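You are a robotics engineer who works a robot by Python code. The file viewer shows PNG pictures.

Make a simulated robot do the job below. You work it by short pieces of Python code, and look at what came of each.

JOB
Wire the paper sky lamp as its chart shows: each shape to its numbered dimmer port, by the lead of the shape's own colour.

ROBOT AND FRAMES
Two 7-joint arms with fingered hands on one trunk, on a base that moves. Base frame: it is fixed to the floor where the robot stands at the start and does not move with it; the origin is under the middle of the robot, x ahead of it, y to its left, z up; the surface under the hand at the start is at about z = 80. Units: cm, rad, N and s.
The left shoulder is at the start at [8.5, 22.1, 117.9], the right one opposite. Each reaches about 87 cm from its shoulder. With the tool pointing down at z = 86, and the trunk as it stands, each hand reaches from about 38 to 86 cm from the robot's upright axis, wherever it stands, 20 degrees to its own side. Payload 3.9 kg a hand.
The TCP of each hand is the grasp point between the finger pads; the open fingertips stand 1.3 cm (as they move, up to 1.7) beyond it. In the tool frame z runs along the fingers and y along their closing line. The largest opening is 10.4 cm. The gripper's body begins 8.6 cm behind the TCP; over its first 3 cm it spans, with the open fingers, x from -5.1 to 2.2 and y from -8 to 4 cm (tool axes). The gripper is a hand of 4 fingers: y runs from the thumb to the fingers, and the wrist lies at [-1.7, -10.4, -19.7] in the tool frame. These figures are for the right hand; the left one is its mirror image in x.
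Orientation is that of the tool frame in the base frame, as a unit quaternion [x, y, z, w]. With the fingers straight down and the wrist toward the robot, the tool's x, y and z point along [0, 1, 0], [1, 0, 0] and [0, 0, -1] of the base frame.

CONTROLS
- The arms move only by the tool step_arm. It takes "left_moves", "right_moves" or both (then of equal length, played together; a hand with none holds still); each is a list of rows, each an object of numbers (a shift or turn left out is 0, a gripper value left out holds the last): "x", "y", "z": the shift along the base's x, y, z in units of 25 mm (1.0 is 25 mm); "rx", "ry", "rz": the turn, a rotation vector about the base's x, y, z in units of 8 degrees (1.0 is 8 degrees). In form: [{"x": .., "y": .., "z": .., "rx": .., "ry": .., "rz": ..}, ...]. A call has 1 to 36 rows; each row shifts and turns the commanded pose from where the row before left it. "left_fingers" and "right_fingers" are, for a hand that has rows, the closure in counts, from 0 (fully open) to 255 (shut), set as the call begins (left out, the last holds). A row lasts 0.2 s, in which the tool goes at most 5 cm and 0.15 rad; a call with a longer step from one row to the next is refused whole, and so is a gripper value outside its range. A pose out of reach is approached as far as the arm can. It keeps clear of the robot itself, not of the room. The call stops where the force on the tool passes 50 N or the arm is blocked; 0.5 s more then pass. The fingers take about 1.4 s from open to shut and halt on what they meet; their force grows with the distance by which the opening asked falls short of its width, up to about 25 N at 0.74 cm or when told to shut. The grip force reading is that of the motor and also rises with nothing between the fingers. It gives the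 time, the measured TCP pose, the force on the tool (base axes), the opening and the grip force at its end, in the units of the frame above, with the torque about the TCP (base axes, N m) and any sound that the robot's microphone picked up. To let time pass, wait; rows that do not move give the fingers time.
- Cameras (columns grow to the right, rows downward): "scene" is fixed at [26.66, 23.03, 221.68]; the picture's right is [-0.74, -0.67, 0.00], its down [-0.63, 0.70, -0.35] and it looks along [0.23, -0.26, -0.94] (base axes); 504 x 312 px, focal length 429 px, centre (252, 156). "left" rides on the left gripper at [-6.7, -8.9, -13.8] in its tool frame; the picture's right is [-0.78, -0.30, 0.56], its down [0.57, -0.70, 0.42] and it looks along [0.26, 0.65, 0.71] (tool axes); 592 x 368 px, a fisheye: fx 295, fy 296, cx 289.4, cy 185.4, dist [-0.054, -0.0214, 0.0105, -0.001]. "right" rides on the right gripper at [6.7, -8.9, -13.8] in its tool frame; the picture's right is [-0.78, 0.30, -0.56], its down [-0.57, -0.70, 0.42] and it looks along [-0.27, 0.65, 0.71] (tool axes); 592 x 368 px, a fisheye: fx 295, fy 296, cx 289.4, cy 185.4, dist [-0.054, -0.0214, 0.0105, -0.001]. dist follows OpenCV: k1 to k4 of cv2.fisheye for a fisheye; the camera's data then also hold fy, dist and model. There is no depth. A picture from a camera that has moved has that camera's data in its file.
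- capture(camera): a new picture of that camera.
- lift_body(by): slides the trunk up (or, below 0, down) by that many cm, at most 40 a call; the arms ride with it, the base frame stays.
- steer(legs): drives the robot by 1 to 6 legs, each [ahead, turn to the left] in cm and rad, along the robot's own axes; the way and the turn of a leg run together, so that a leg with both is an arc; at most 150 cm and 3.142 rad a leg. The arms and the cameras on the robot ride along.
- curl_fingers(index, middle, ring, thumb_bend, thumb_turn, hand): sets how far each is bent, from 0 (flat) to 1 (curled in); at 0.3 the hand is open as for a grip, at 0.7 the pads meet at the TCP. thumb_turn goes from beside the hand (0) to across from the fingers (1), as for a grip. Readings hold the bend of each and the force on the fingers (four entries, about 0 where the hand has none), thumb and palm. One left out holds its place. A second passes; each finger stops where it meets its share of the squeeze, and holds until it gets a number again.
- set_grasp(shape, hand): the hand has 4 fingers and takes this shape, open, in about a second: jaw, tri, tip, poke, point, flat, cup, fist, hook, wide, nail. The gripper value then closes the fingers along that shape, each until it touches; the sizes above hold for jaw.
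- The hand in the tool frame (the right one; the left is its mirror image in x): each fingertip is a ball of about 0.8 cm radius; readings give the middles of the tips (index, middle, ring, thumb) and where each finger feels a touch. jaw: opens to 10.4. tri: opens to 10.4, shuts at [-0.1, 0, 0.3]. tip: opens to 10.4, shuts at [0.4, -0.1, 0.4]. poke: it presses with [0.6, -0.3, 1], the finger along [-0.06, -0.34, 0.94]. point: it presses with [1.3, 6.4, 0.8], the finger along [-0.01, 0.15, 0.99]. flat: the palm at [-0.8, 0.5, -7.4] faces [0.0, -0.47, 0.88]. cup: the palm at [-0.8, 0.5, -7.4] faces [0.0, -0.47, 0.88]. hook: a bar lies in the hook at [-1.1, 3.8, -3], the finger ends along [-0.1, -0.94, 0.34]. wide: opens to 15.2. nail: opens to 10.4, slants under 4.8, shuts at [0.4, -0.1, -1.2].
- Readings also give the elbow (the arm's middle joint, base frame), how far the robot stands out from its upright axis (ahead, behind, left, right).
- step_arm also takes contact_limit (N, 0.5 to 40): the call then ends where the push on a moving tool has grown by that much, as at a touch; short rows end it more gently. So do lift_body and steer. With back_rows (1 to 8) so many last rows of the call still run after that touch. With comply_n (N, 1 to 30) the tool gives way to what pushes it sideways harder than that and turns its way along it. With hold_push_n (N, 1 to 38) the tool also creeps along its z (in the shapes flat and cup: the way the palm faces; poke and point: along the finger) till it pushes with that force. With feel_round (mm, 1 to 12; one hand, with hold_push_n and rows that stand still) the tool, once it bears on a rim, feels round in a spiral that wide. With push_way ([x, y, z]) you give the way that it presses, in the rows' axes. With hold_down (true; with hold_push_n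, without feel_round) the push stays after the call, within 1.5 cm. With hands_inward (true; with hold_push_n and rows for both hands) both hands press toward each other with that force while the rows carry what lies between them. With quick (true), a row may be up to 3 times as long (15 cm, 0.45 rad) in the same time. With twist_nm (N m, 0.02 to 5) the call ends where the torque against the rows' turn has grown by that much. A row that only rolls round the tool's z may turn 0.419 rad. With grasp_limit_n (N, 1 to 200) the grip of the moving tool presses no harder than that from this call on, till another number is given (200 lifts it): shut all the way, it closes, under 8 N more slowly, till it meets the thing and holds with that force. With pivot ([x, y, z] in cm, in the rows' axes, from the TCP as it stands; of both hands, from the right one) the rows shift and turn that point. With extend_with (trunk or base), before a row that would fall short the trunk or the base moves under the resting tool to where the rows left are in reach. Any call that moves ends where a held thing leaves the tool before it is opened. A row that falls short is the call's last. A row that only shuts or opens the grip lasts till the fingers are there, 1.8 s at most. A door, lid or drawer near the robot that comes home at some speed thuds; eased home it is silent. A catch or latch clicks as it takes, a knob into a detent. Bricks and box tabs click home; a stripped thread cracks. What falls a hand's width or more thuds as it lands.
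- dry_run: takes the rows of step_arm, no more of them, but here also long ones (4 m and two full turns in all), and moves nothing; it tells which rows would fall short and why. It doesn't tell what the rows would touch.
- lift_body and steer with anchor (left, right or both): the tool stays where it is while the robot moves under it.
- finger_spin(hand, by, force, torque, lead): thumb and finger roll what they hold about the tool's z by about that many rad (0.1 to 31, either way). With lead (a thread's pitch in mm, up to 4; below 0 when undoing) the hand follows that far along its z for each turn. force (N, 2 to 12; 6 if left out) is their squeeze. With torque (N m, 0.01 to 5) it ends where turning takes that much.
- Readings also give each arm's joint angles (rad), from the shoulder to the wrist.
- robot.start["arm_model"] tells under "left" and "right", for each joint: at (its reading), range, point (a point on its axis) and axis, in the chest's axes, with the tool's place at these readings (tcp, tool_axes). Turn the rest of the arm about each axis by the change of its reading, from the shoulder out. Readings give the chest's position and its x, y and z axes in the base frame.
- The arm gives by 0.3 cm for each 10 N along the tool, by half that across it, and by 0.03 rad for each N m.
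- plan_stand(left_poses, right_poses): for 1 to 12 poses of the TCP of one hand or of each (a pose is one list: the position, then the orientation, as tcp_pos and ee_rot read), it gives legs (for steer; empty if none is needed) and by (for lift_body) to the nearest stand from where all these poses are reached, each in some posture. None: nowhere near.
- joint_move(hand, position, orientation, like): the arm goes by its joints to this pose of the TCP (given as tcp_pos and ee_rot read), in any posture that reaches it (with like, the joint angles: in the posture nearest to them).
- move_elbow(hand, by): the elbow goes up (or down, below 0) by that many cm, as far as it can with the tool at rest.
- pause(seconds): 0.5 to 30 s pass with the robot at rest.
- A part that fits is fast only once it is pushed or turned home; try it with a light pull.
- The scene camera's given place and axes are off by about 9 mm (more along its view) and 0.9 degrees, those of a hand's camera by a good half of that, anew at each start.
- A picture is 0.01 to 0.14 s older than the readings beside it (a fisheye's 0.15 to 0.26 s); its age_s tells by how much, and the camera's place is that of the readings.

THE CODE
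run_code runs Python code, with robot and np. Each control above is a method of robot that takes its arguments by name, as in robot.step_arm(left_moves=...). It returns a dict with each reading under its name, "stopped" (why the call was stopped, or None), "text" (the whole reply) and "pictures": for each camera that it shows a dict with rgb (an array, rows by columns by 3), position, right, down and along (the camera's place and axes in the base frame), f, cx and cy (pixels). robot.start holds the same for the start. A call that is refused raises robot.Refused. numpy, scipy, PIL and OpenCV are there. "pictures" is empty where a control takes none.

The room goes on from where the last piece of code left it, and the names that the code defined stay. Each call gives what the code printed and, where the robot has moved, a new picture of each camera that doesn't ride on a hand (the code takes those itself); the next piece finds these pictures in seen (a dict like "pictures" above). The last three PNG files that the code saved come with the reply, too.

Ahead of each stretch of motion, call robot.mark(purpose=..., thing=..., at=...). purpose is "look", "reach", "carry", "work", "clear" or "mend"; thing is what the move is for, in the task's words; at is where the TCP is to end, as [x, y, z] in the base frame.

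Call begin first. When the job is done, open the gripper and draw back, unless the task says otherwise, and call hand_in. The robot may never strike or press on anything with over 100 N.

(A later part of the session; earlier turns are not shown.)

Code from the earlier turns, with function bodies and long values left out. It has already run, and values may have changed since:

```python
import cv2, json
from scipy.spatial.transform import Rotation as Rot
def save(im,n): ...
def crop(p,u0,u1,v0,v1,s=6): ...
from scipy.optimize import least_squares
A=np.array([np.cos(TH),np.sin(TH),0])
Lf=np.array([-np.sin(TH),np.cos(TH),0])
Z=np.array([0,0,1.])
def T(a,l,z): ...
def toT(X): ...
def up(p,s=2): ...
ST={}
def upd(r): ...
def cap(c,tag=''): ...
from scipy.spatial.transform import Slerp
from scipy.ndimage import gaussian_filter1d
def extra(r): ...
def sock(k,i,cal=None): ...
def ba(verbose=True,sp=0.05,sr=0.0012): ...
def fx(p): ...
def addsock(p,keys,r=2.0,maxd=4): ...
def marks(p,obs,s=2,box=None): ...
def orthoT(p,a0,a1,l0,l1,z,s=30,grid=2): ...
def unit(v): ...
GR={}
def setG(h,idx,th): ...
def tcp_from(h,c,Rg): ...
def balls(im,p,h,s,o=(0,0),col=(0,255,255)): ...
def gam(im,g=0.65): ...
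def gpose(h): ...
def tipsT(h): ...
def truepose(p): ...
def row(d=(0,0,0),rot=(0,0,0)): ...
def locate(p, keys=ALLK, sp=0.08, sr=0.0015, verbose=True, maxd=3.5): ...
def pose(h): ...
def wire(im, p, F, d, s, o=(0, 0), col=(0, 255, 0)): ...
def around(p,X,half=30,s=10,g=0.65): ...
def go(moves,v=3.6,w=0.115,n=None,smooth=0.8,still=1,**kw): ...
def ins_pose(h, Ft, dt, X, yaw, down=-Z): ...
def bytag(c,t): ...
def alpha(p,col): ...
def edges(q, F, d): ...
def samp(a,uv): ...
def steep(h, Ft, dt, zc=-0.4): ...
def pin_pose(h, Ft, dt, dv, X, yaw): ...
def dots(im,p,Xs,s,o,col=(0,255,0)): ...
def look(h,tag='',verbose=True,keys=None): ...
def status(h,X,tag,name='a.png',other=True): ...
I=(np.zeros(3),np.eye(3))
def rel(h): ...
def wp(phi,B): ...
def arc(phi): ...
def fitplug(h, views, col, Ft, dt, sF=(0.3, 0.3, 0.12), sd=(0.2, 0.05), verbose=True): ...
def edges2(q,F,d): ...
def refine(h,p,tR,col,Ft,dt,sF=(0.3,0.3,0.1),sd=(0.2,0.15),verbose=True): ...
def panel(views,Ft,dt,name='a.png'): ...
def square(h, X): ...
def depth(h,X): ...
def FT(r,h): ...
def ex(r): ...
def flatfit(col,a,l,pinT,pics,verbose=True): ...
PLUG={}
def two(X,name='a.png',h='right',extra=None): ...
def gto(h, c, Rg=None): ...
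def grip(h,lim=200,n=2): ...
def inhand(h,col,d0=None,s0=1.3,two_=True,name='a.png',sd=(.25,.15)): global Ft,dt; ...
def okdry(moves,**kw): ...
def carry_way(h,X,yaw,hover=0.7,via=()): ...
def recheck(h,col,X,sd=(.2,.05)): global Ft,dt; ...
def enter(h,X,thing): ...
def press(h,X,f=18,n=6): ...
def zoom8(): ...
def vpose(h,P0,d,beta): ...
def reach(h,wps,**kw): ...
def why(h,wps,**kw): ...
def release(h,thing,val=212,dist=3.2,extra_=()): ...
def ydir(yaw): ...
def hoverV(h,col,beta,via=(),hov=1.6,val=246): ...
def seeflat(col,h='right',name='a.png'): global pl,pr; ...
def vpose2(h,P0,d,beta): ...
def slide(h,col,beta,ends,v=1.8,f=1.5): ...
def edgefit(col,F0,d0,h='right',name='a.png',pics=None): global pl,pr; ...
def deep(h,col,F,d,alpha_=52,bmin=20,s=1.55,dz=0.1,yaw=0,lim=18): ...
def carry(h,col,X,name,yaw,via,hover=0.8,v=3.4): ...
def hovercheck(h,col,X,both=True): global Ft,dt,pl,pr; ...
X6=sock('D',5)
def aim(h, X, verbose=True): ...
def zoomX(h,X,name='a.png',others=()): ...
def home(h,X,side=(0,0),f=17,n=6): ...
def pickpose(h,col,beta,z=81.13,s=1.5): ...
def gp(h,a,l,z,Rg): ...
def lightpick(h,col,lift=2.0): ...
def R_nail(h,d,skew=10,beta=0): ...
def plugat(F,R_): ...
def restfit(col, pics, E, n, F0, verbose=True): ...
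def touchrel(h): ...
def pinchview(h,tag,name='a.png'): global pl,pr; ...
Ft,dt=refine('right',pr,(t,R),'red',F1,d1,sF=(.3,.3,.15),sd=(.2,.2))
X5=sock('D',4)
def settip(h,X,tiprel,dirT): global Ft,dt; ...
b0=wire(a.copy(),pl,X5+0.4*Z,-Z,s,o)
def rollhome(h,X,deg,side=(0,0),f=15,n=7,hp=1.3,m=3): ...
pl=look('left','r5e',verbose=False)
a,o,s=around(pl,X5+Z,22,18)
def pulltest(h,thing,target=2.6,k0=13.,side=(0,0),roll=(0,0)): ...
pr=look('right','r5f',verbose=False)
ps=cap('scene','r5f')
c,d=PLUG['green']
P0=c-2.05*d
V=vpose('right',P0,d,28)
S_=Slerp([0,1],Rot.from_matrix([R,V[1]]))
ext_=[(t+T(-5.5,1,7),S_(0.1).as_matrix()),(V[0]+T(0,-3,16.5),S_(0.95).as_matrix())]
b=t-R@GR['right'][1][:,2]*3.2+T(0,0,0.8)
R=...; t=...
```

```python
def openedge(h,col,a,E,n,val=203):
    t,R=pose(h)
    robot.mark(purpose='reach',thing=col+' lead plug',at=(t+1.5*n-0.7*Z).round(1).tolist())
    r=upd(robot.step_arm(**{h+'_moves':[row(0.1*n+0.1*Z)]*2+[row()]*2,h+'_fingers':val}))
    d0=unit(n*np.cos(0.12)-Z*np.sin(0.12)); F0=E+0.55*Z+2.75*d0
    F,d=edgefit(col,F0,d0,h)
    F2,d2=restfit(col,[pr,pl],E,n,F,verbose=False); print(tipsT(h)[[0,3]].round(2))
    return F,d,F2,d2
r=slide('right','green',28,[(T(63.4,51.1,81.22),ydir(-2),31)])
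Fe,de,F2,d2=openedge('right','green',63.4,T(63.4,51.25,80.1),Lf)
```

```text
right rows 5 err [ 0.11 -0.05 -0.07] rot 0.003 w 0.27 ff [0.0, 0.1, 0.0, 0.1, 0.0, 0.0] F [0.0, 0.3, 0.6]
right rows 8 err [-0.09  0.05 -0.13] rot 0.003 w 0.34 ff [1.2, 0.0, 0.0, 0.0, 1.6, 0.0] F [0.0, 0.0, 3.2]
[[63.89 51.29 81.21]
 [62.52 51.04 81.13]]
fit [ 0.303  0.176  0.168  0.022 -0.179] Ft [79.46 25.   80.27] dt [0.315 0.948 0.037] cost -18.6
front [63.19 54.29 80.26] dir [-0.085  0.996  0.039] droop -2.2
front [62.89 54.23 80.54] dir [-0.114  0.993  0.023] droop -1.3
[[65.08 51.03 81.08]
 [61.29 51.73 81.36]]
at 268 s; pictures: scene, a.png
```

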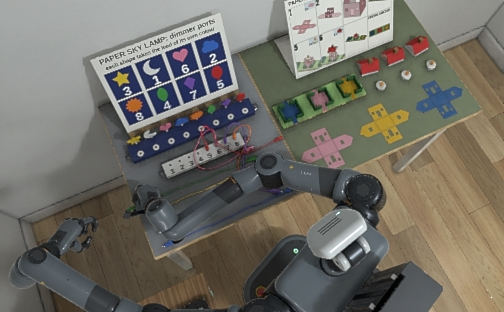

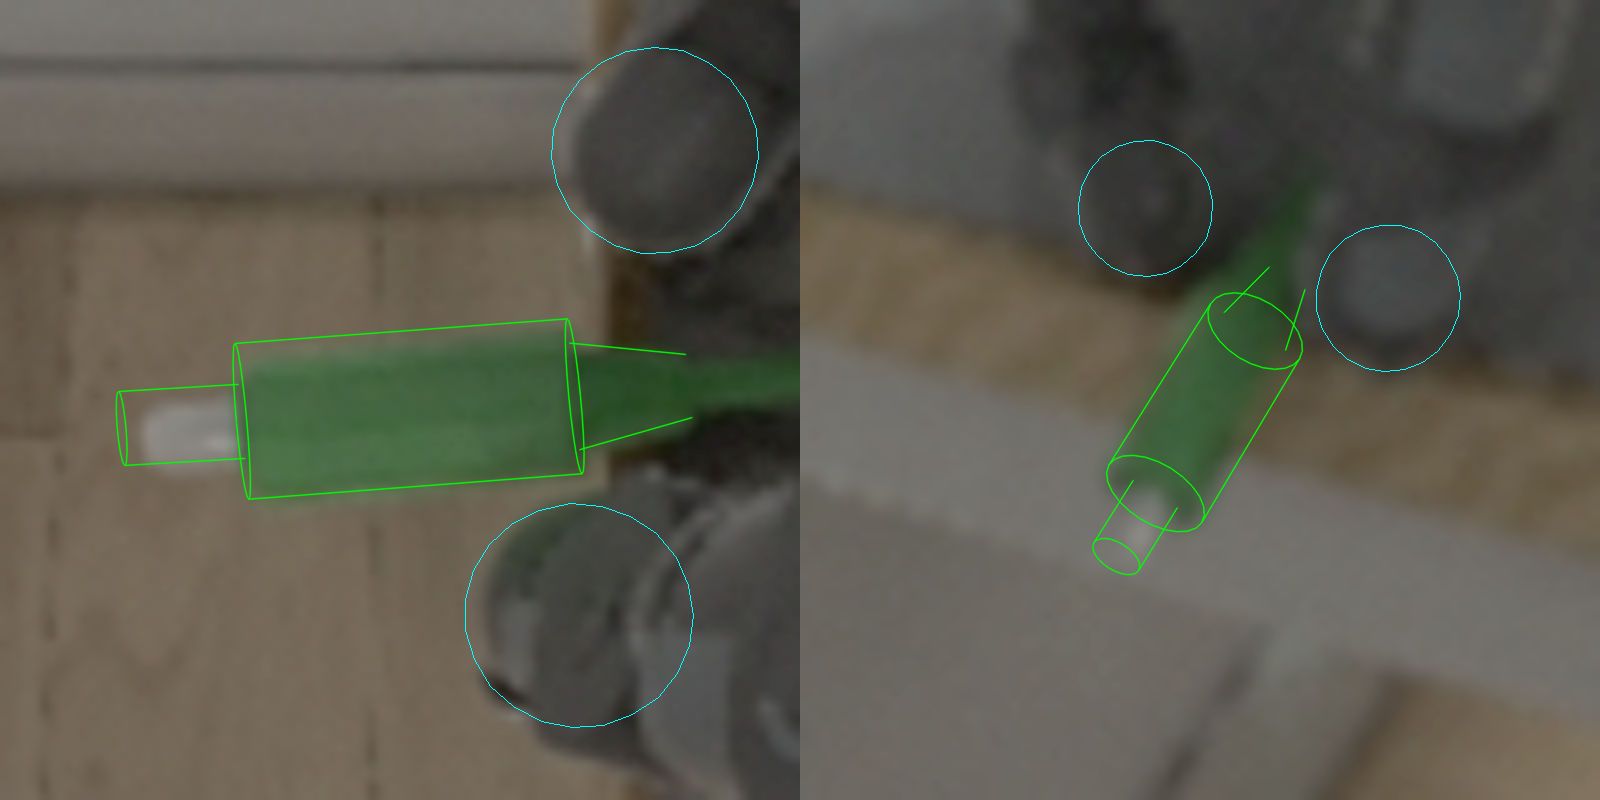

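```python
def edgepts(p,col,F,d,rg):
    q=fx(p); im=p['rgb'].astype(np.float32); al=alpha(p,col); ss=np.arange(-4,4.01,0.125)
    uv,n,K=edges2(q,F,d); tg=n[:,::-1]*[1,-1]; pts=[]; ok=[]
    for u,nn,tt,k in zip(uv,n,tg,K):
        pf=np.mean([cv2.remap(im,*(((u+o*tt)+ss[:,None]*nn).T[:,None,:].astype(np.float32)),cv2.INTER_CUBIC)[0] for o in(-.5,0,.5)],0)
        pa=samp(al,u+ss[:,None]*nn)
        g=np.linalg.norm(gaussian_filter1d(pf,4,axis=0,order=1),axis=1)*8
        da=np.interp(ss-1.5,ss,pa)-np.interp(ss+1.5,ss,pa)
        sc=g*np.clip(da,0,0.3)*(abs(ss)<=rg); j=sc.argmax()
        lo,hi=max(j-6,1),min(j+7,len(ss)-1); j2=lo+g[lo:hi].argmax()
        pts.append(u+ss[j2]*nn); ok.append(g[j2]>4 and da[j2]>0.1 and lo<j2<hi-1)
    return np.array(pts),np.array(ok),K
def refine2(pics,col,F,d,rest=None,sc=0.06,verbose=True,sd=0.25):
    d=unit(d); b1=unit(np.cross(d,Z+1e-3*A)); b2=np.cross(b1,d); m=len(pics)
    def un(x): dd=unit(d+x[3]*b1+x[4]*b2); return F-1.3*d+x[:3]+1.3*dd,dd
    x=np.zeros(5+4*m)
    for rg in (2.5,2.0,1.5):
        F_,d_=un(x); D=[edgepts(p,col,F_+x[5+4*i:8+4*i],d_,rg) for i,p in enumerate(pics)]
        def f(x):
            F_,d_=un(x); out=[]
            for i,(p,(pts,ok,K)) in enumerate(zip(pics,D)):
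                u2,n2,_=edges2(fx(p),F_+x[5+4*i:8+4*i],d_); e=((pts-u2)*n2).sum(1)-x[8+4*i]*(K==0)
                out+=[(e/np.where(K==1,0.2,0.35))[ok],x[5+4*i:8+4*i]/sc,[x[8+4*i]/0.6]]
            out+=[x[:3]/0.5,x[3:5]/sd]
            if rest is not None:
                E,n=rest; k=unit(np.cross(np.cross(d_,Z),d_)); s=(F_-E)@d_; rr=np.interp(s,[2.55,2.75,3.5],[0.57,0.43,0.27])
                out+=[[((F_-E)@k-rr)/0.07]]
            return np.concatenate(out)
        s=least_squares(f,x,loss='cauchy',f_scale=1.5); x=s.x
    F_,d_=un(x)
    for p,(pts,ok,K) in zip(pics,D): p['pts']=pts[ok]
    own=F_+x[5:8]
    if verbose: print('front',toT(F_).round(2),'own',toT(own).round(2),'dir',toT(d_).round(3),'droop %.1f'%np.degrees(np.arcsin(-d_[2])),'n',[int(o[1].sum()) for o in D],'cost %.1f'%s.cost)
    return own,d_
for th in (0,0.2):
    d0=unit(ydir(-5)*np.cos(th)-Z*np.sin(th))
    Fe,de=refine2([pr,pl],'green',T(63.0,54.2,80.45-2.8*th*0.5),d0,rest=(T(63.2,51.3,80.1),Lf))
refine2([bytag('right','pinke'),bytag('left','pinke')],'pink',T(66.4,54.1,80.55),Lf,rest=(T(66.4,51.3,80.1),Lf))
panel([(pr,I),(pl,I)],Fe,de)
```

```text
front [63.35 54.18 79.74] own [63.32 54.17 79.73] dir [ 0.023  0.963 -0.267] droop 15.5 n [43, 42] cost 47.9
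front [63.35 54.18 79.75] own [63.32 54.17 79.74] dir [ 0.022  0.964 -0.265] droop 15.4 n [43, 42] cost 48.8
front [66.44 54.04 80.28] own [66.43 54.03 80.35] dir [ 0.035  0.985 -0.167] droop 9.6 n [45, 39] cost 78.8
at 268 s; pictures: a.png
```

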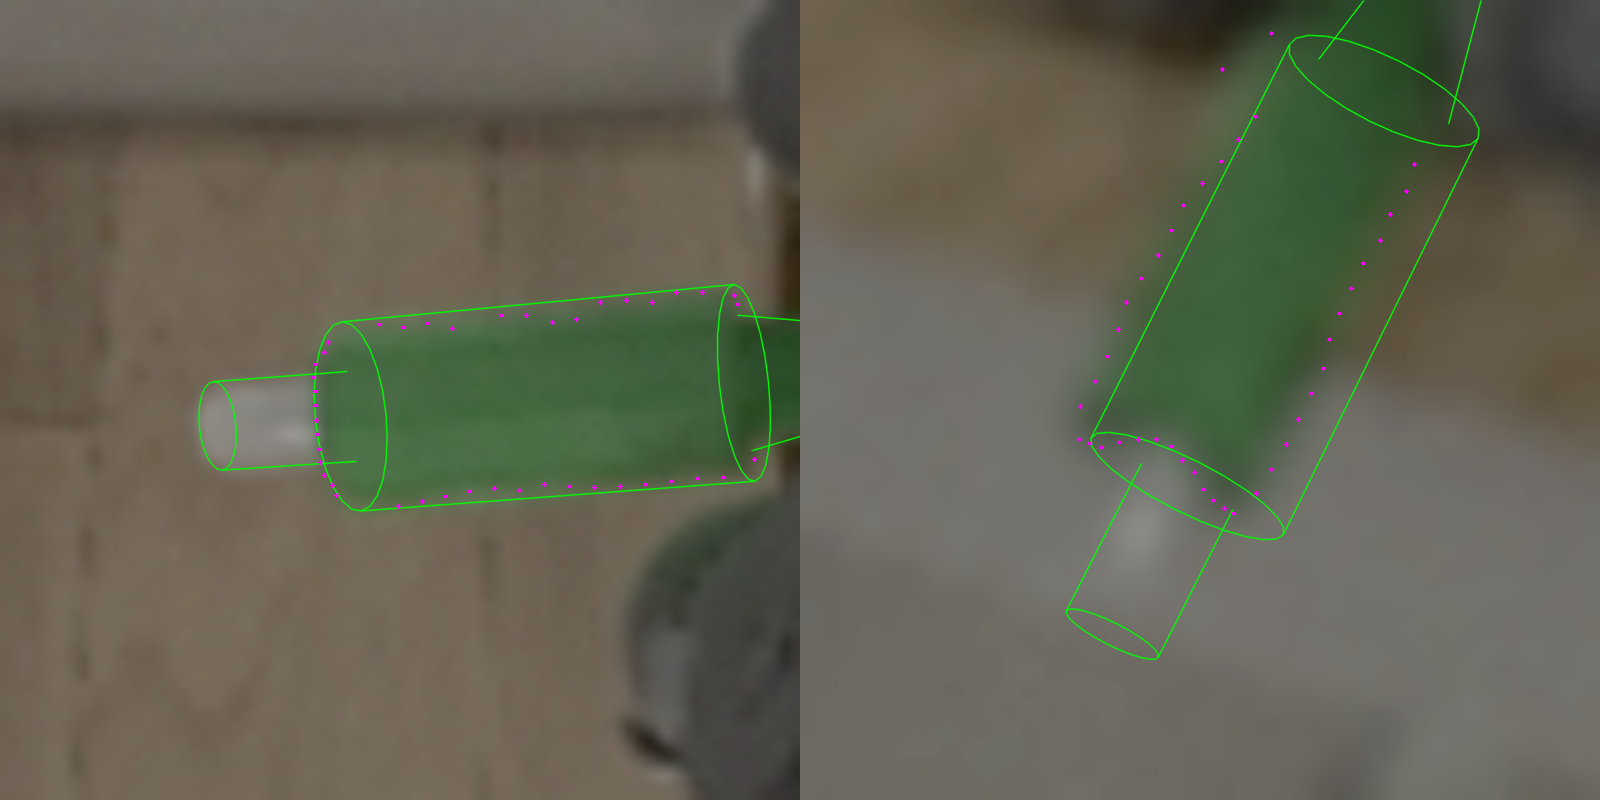

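```python
def gentle(h,tag,lim=5):
    r=upd(robot.step_arm(**{h+'_moves':[row()]*3,h+'_fingers':255},grasp_limit_n=lim)); o=touchrel(h); print(r[h+'_fingertips'],r.get(h+'_touch'),ex(r),FT(r,h))
    pinchview(h,tag); return o
de=unit(ydir(-3)*np.cos(0.18)-Z*np.sin(0.18)); Fe=T(63.15,54.2,80.05)
r=deep('right','green',Fe,de,alpha_=48,dz=0.03,yaw=1)
dt=pose('right')[1].T@de
o=gentle('right','gg')
```

```text
beta 32 pinch [63.23 52.67 80.3 ]
right rows 6 err [ 0.07 -0.05 -0.06] rot 0.005 w 2.21 ff [0.0, 0.1, 0.0, 0.1, 0.0, 0.1] F [-0.2, 0.9, -0.5]
[[65.31 52.45 80.09]
 [61.59 52.89 80.37]]
touch outward [-0.01 -0.2 ] gap 2.33 [5.5, 0.0, 0.0, 0.0, 5.9, 0.0]
[[0.77, 1.04, 0.4], [-1.07, -0.31, -5.24], [-3.06, -0.68, -6.08], [-0.13, -1.11, 0.32]] [[0.61, 0.62, 0.39], None, None, [0.29, -0.49, 0.21]] [] ('F', [-0.3, 0.9, 0.1], 'mean', [-0.2, 0.3, 0.4])
at 271 s; pictures: scene, a.png
```

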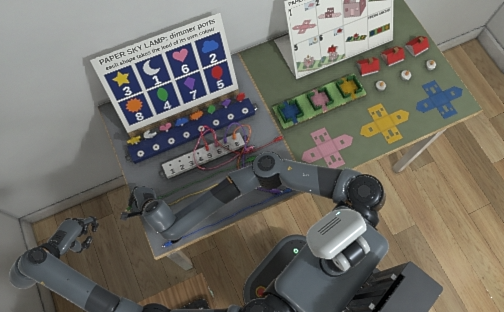

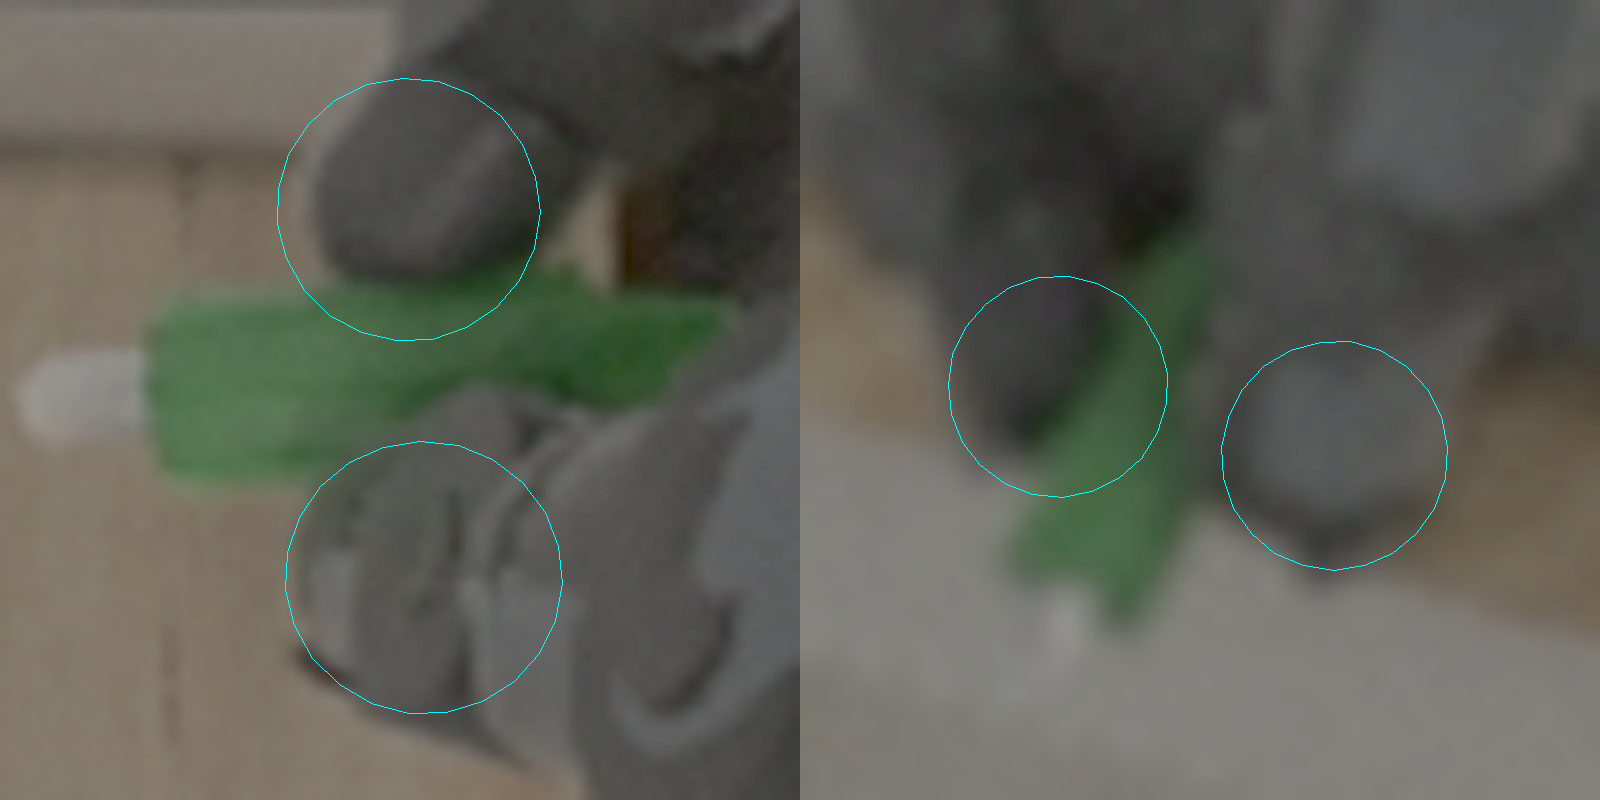

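```python
def firm(h,lims=(10,16)):
    for lim in lims:
        r=upd(robot.step_arm(**{h+'_moves':[row()]*2,h+'_fingers':255},grasp_limit_n=lim)); o=touchrel(h); print(r[h+'_fingertips'][0],r[h+'_fingertips'][3],ex(r),FT(r,h))
        if o is None: break
    return o
o=firm('right')
pinchview('right','gg2','b.png')
inhand('right','green',d0=de,s0=1.55,two_=True,sd=(.25,.12))
```

```text
touch outward [ 0.04 -0.02] gap 2.21 [9.3, 0.1, 0.1, 0.0, 9.8, 0.0]
[0.86, 0.95, 0.4] [-0.2, -0.99, 0.28] [] ('F', [-1.2, 2.1, 0.8], 'mean', [-0.6, 1.2, 0.3])
touch outward [0.07 0.08] gap 2.21 [14.4, 0.1, 0.0, 0.0, 14.6, 0.0]
[0.82, 0.9, 0.35] [-0.31, -1.0, 0.35] [] ('F', [-0.9, 3.8, 0.6], 'mean', [-0.5, 2.4, 0.2])
fit [-0.051  0.002 -0.014 -0.002 -0.081] Ft [ 1.26 -0.68  1.27] dt [ 0.672 -0.42   0.61 ] cost -11.0
coarse dir [-0.136  0.984 -0.111]
pinch behind front 1.50, axis offset along closing -0.00, outward 0.00, angle to closing -1.0, alpha 52.4
refine [ 0.032 -0.07  -0.012 -0.022  0.02  -1.015] n [17, 11, 1] med 0.90
fine dir [-0.108  0.987 -0.121] cam over plug 1.17
pinch behind front 1.53, axis offset along closing 0.06, outward -0.03, angle to closing 0.5, alpha 51.6
at 273 s; pictures: scene, b.png, a.png
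```

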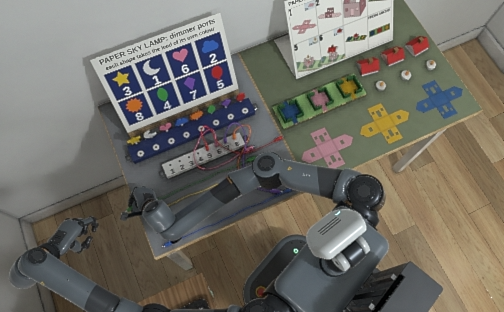

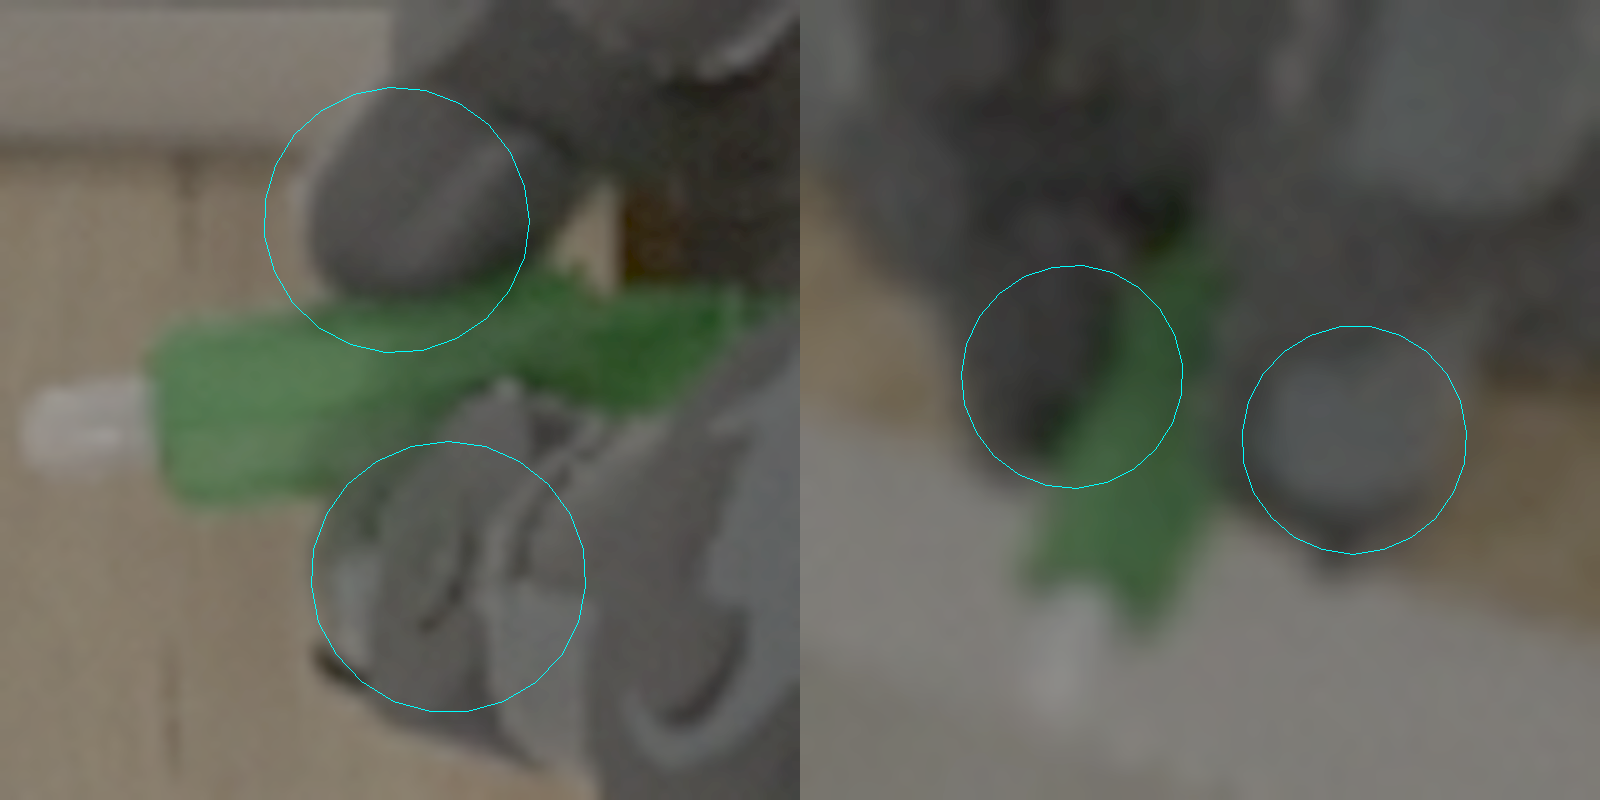

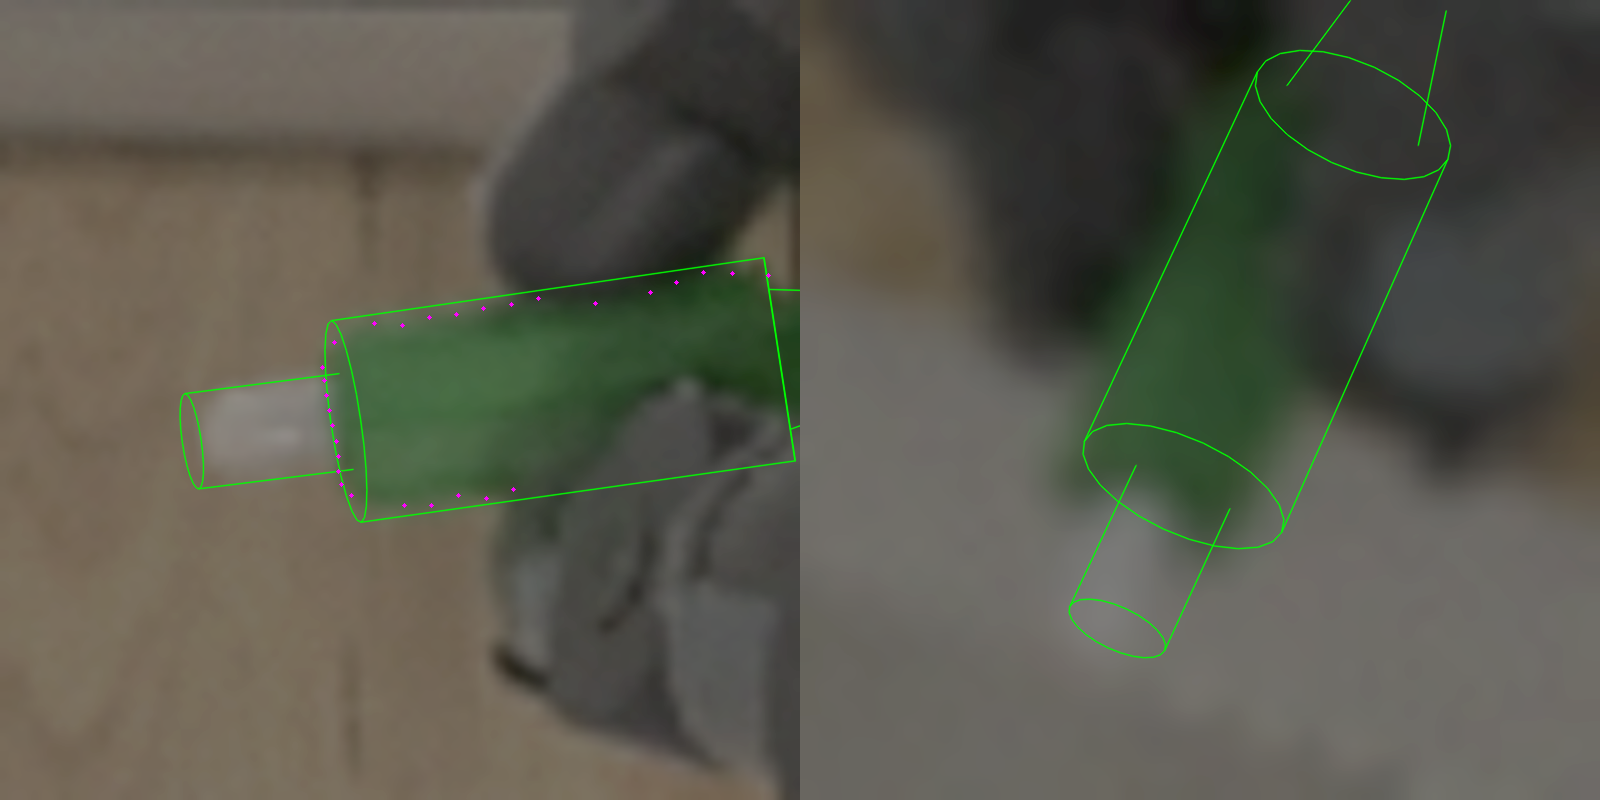

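```python
X4=sock('D',3); t,R=pose('right')
# the thumb will slide on a little once it is free of the edge: expect about 5 degrees more skew
dt=unit(dt+R.T@T(-0.08,0,-0.04))
r=carry('right','green',X4,'dimmer port 4',-10,via=[(t+T(0,0.4,2.0),0.0),(T(63.5,46,88.5),0.3),(T(65.5,33,90.5),0.8)])
hovercheck('right','green',X4); aim('right',X4); print(depth('right',X4)); touchrel('right')
print('cam',toT(pr['position']).round(1)); save(gam(up(pr,2),0.7),'b.png')
```

```text
right rows 21 err [ 0.06 -0.08 -0.17] rot 0.002 w 0.25 ff [17.1, 0.0, 0.1, 0.1, 17.1, 0.0] F [0.1, -0.2, 0.2]
n 0 3
refine [-0.018 -0.031  0.005 -0.083 -0.04  -1.031] n [13, 12, 1] med 0.50
dir [-0.037 -0.016 -0.999] tip rel [ 0.06 -0.41  0.82]
dF [-0.32 -0.17 -0.11] dd [ 0.009 -0.027 -0.029]
two-view dir [-0.06  -0.063 -0.996] tip rel [ 0.11 -0.53  0.79]
pinch behind front 1.52, axis offset along closing -0.07, outward -0.09, angle to closing 3.2, alpha 52.5
hole px off -2.43 0.09 score 11.4 shift [ 0.04 -0.02  0.14]
[ 0.09 -0.42  0.94]
touch outward [-0.08 -0.08] gap 2.16 [17.1, 0.0, 0.1, 0.1, 17.1, 0.0]
cam [53.8 21.  86.6]
at 277 s; pictures: scene, a.png, b.png
```

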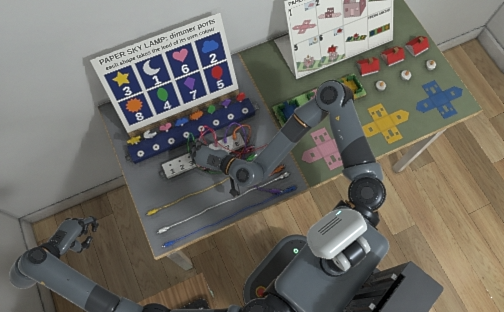

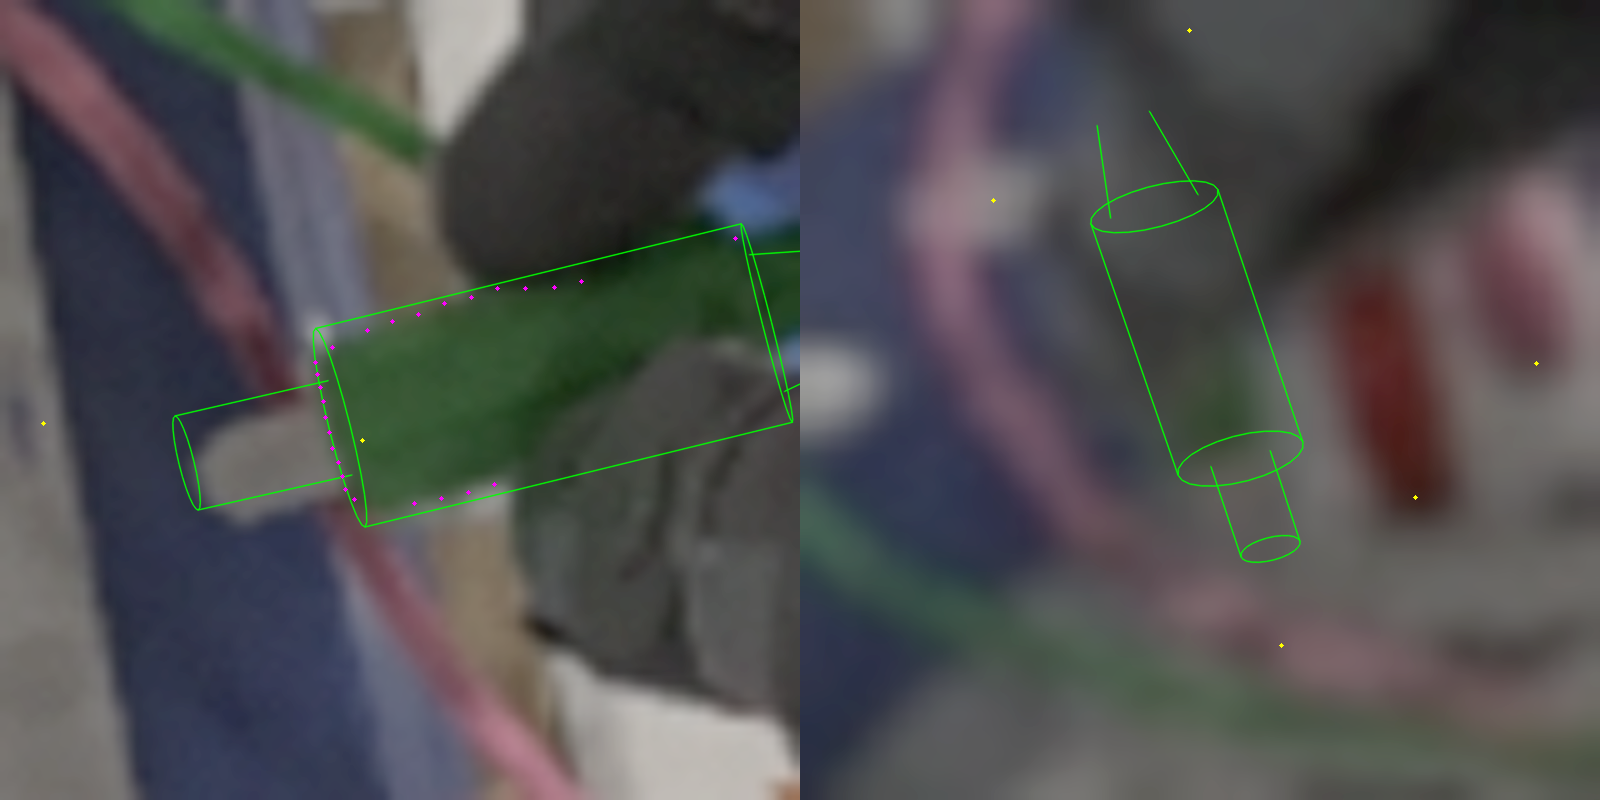

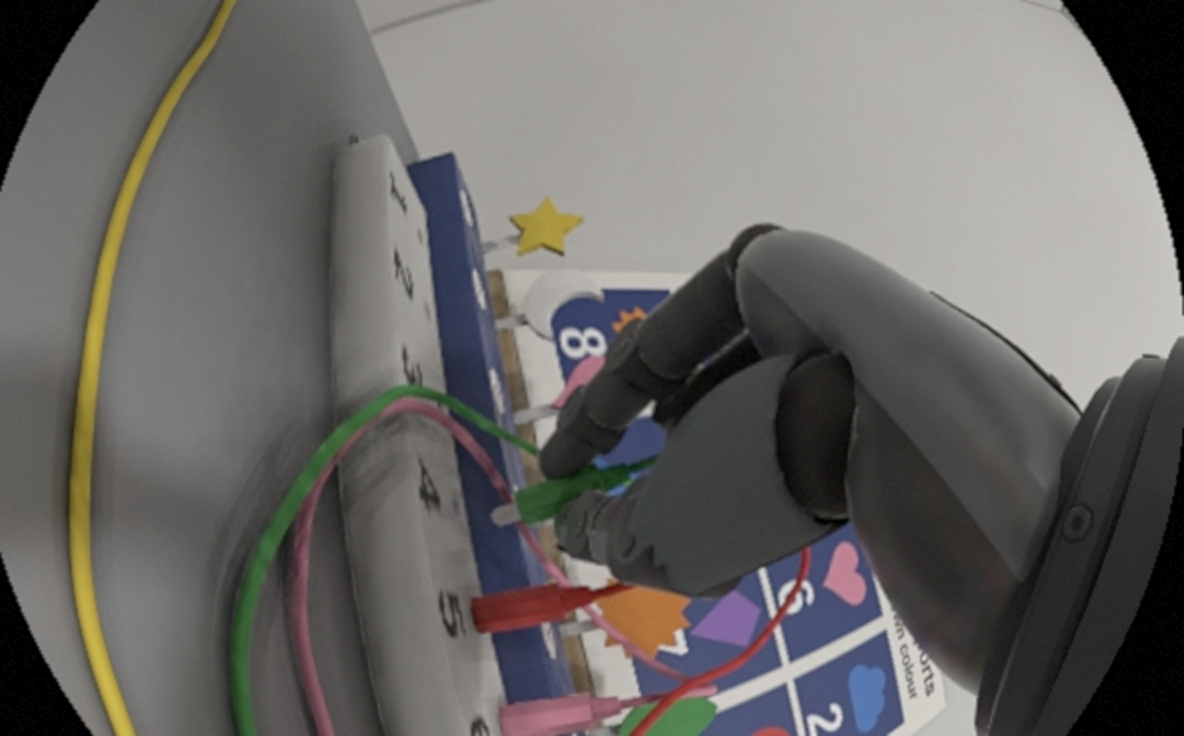

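```python
ims=[]
pr2=cap('right','g4x'); avg=(pr['rgb'].astype(float)+pr2['rgb'])/2
u0,v0=215,215; s=16
im=cv2.resize(avg[v0:v0+62,u0:u0+100].astype(np.float32),None,fx=s,fy=s,interpolation=cv2.INTER_CUBIC)
im=(255*np.clip(im/170.,0,1)**0.7).astype(np.uint8).copy()
for u in range(u0,u0+100,5): cv2.putText(im,str(u),(int((u-u0+.5)*s)-12,12),0,0.4,(255,255,0),1)
for v in range(v0,v0+62,5):
    cv2.putText(im,str(v),(0,int((v-v0+.5)*s)+4),0,0.4,(255,255,0),1)
    for u in range(u0,u0+100,5): cv2.circle(im,(int((u-u0+.5)*s),int((v-v0+.5)*s)),1,(0,255,255),-1)
t,R=pose('right'); save(im,'a.png'); save(wire(im.copy(),pr,t+R@Ft,R@dt,s,(u0,v0)),'b.png')
```

```text
at 277 s; pictures: a.png, b.png
```

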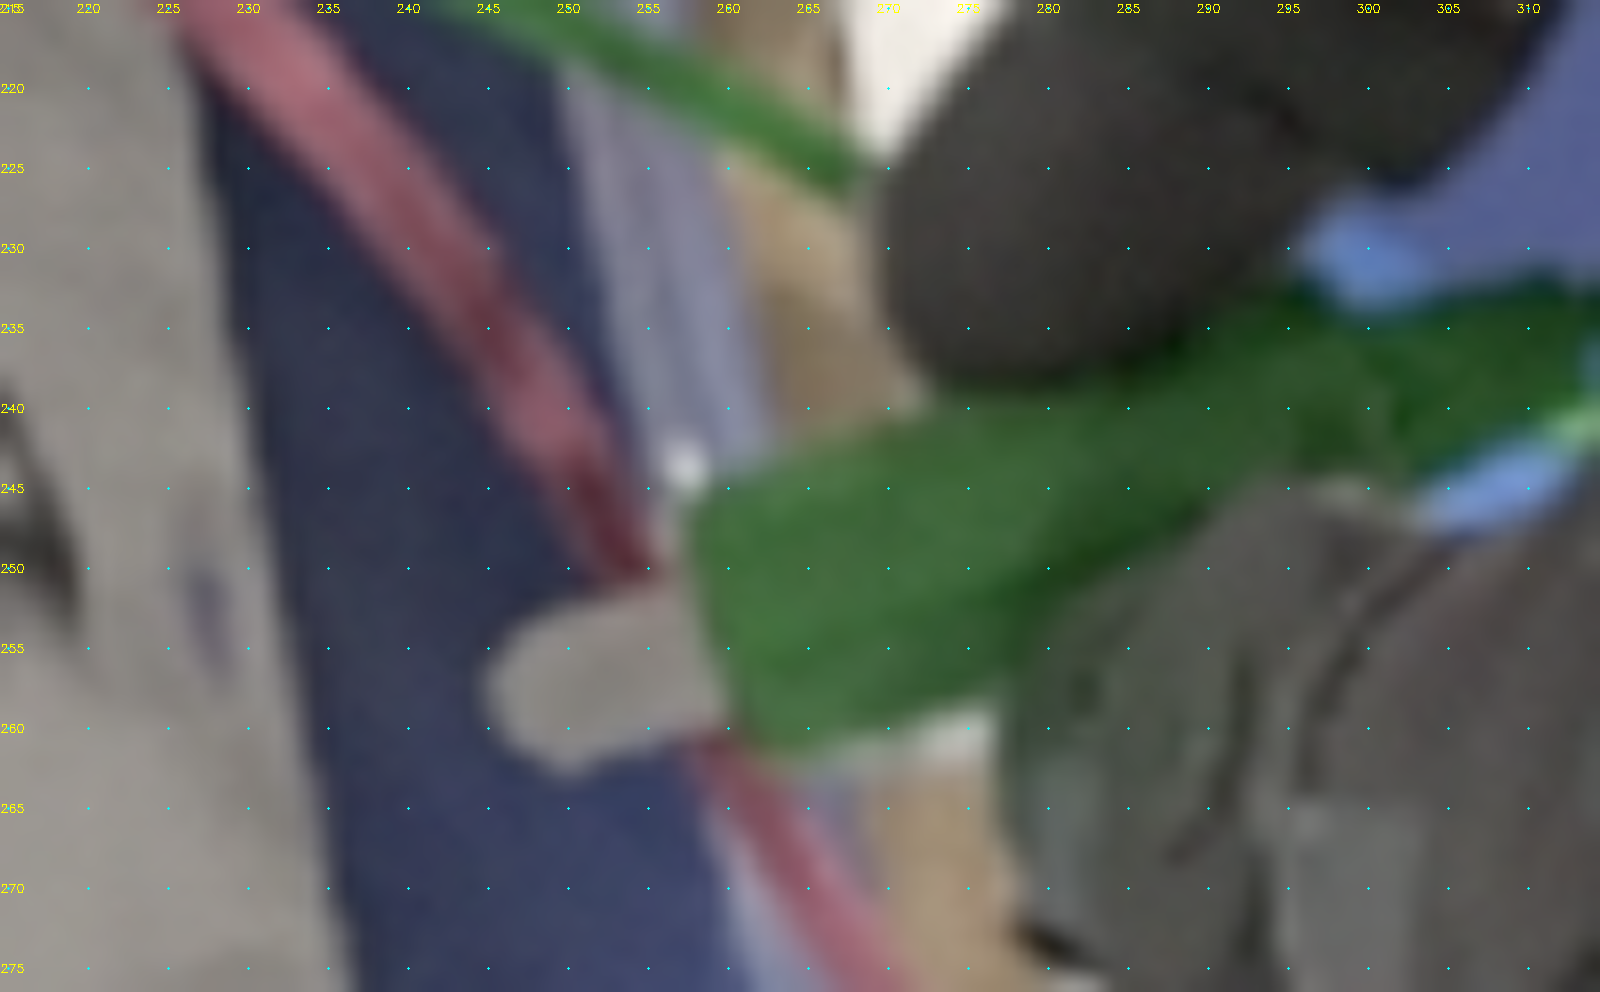

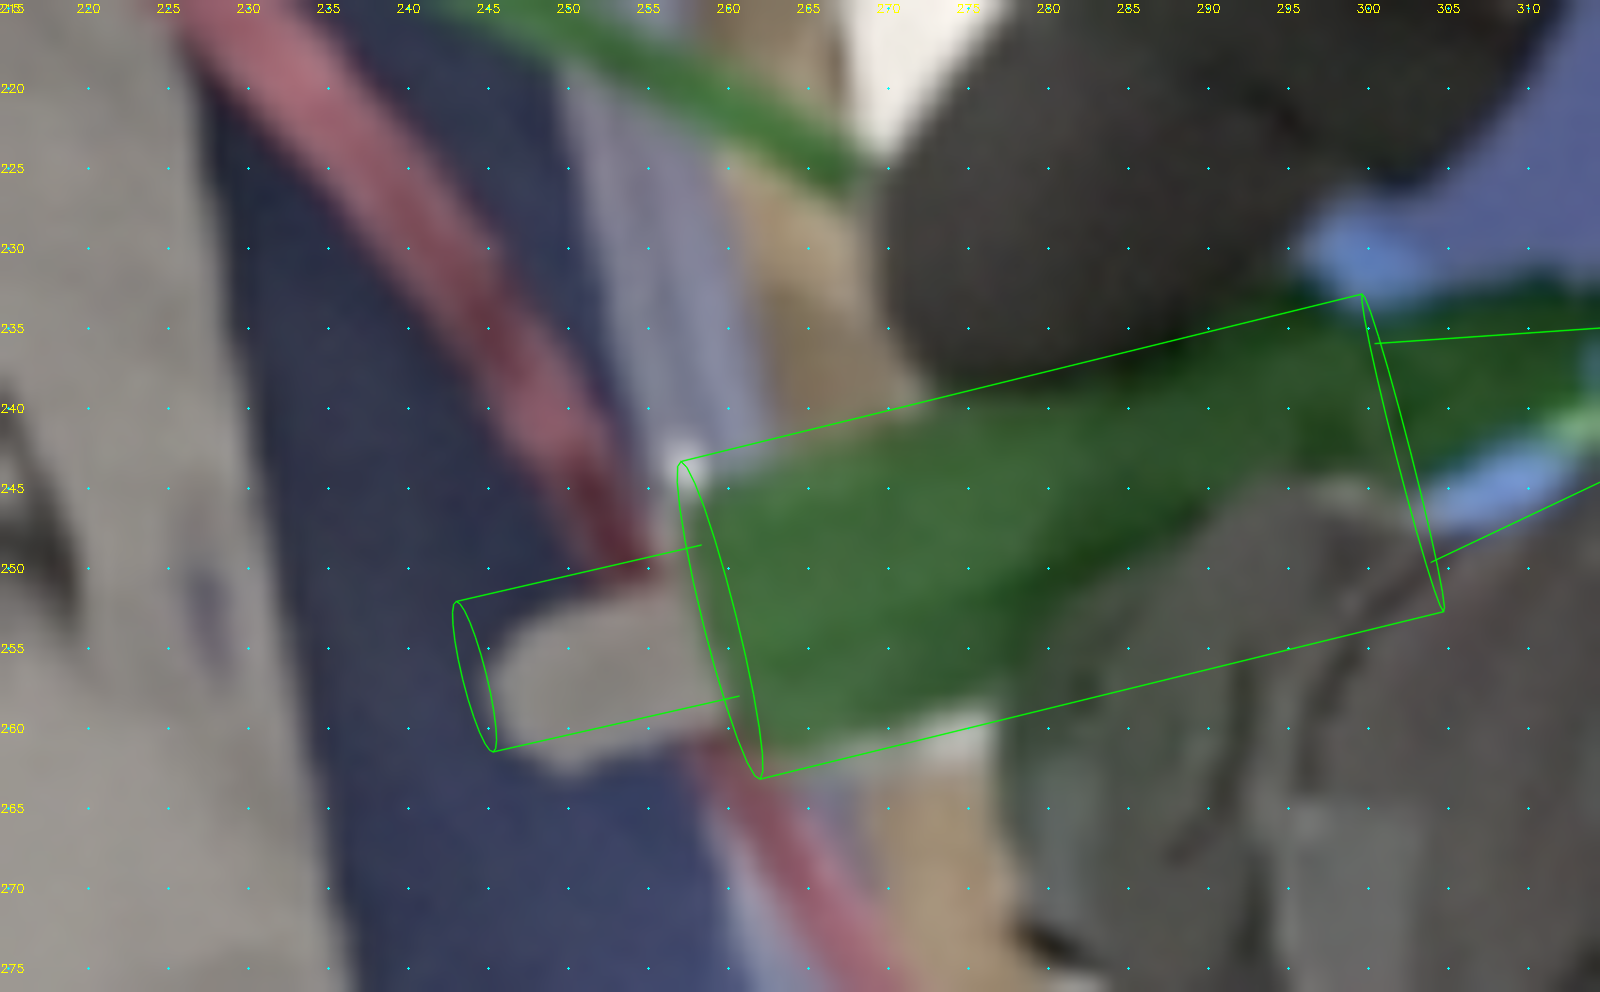

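```python
settip('right',X4,(0.14,-0.53,1.0),(-0.03,-0.09,-1))
r=enter('right',X4,'green lead plug into dimmer port 4')
pr=look('right','g4b',verbose=False); zoomX('right',X4,others=[X5]); print(depth('right',X4),len(pr['ob']),toT(pr['position']).round(1))
```

```text
enter [-0.12 -0.06 -0.14] ('F', [-0.0, 0.1, 0.5], 'mean', None) ["stopped in row 9 (right hand): the force on the tool changed by as much as was asked; the commanded pose now lies on the row's line, as far along as the tool got"]
[-0.05 -0.08 -0.12] 0 [53.6 21.1 84.7]
at 279 s; pictures: scene, a.png
```

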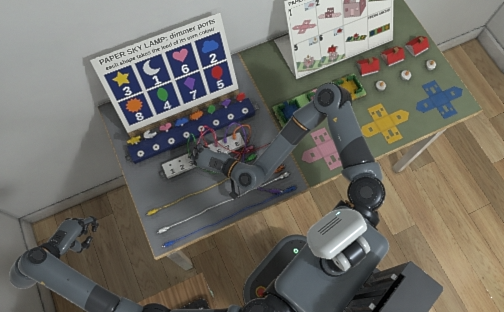

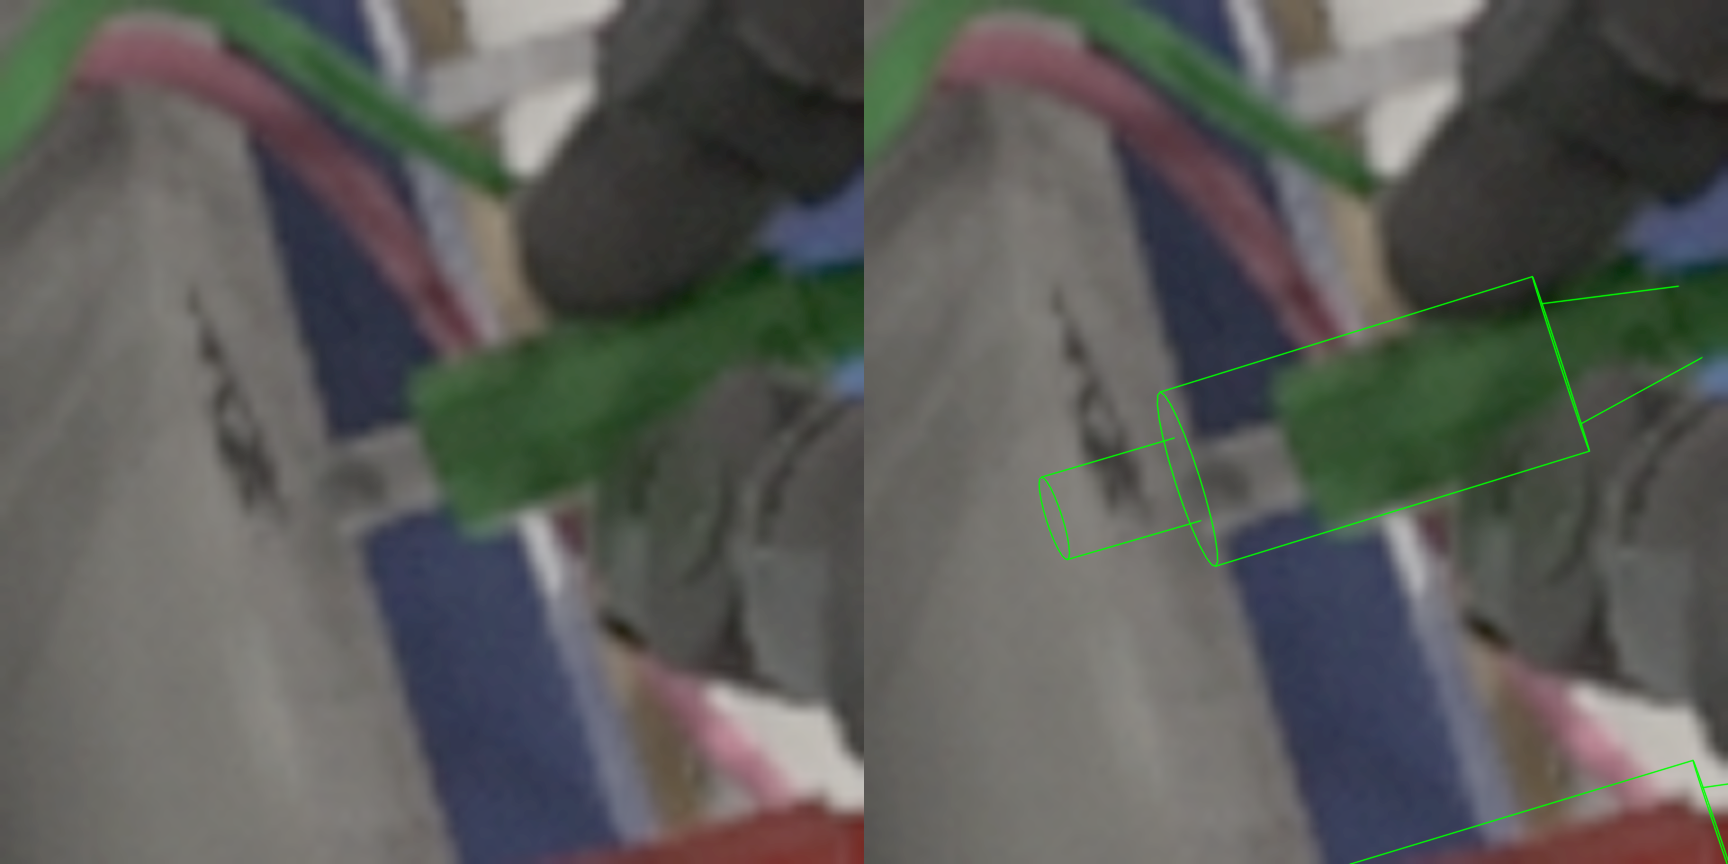

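```python
r=rollhome('right',X4,(2,0),side=(0.03,0.0),f=8,n=4,m=2)
pr=look('right','g4c',verbose=False); zoomX('right',X4,others=[X5])
pl=look('left','g4c',verbose=False); a,o,s=around(pl,X4+Z,22,18); save(wire(a.copy(),pl,X4+0.6*Z,-Z,s,o),'b.png')
```

```text
roll [-0.23  0.13 -0.46] ('F', [-1.5, -0.9, 5.0], 'mean', [-1.5, -0.8, 4.6]) [18.4, 0.0, 0.0, 0.1, 19.1, 0.0] []
at 281 s; pictures: scene, a.png, b.png
```

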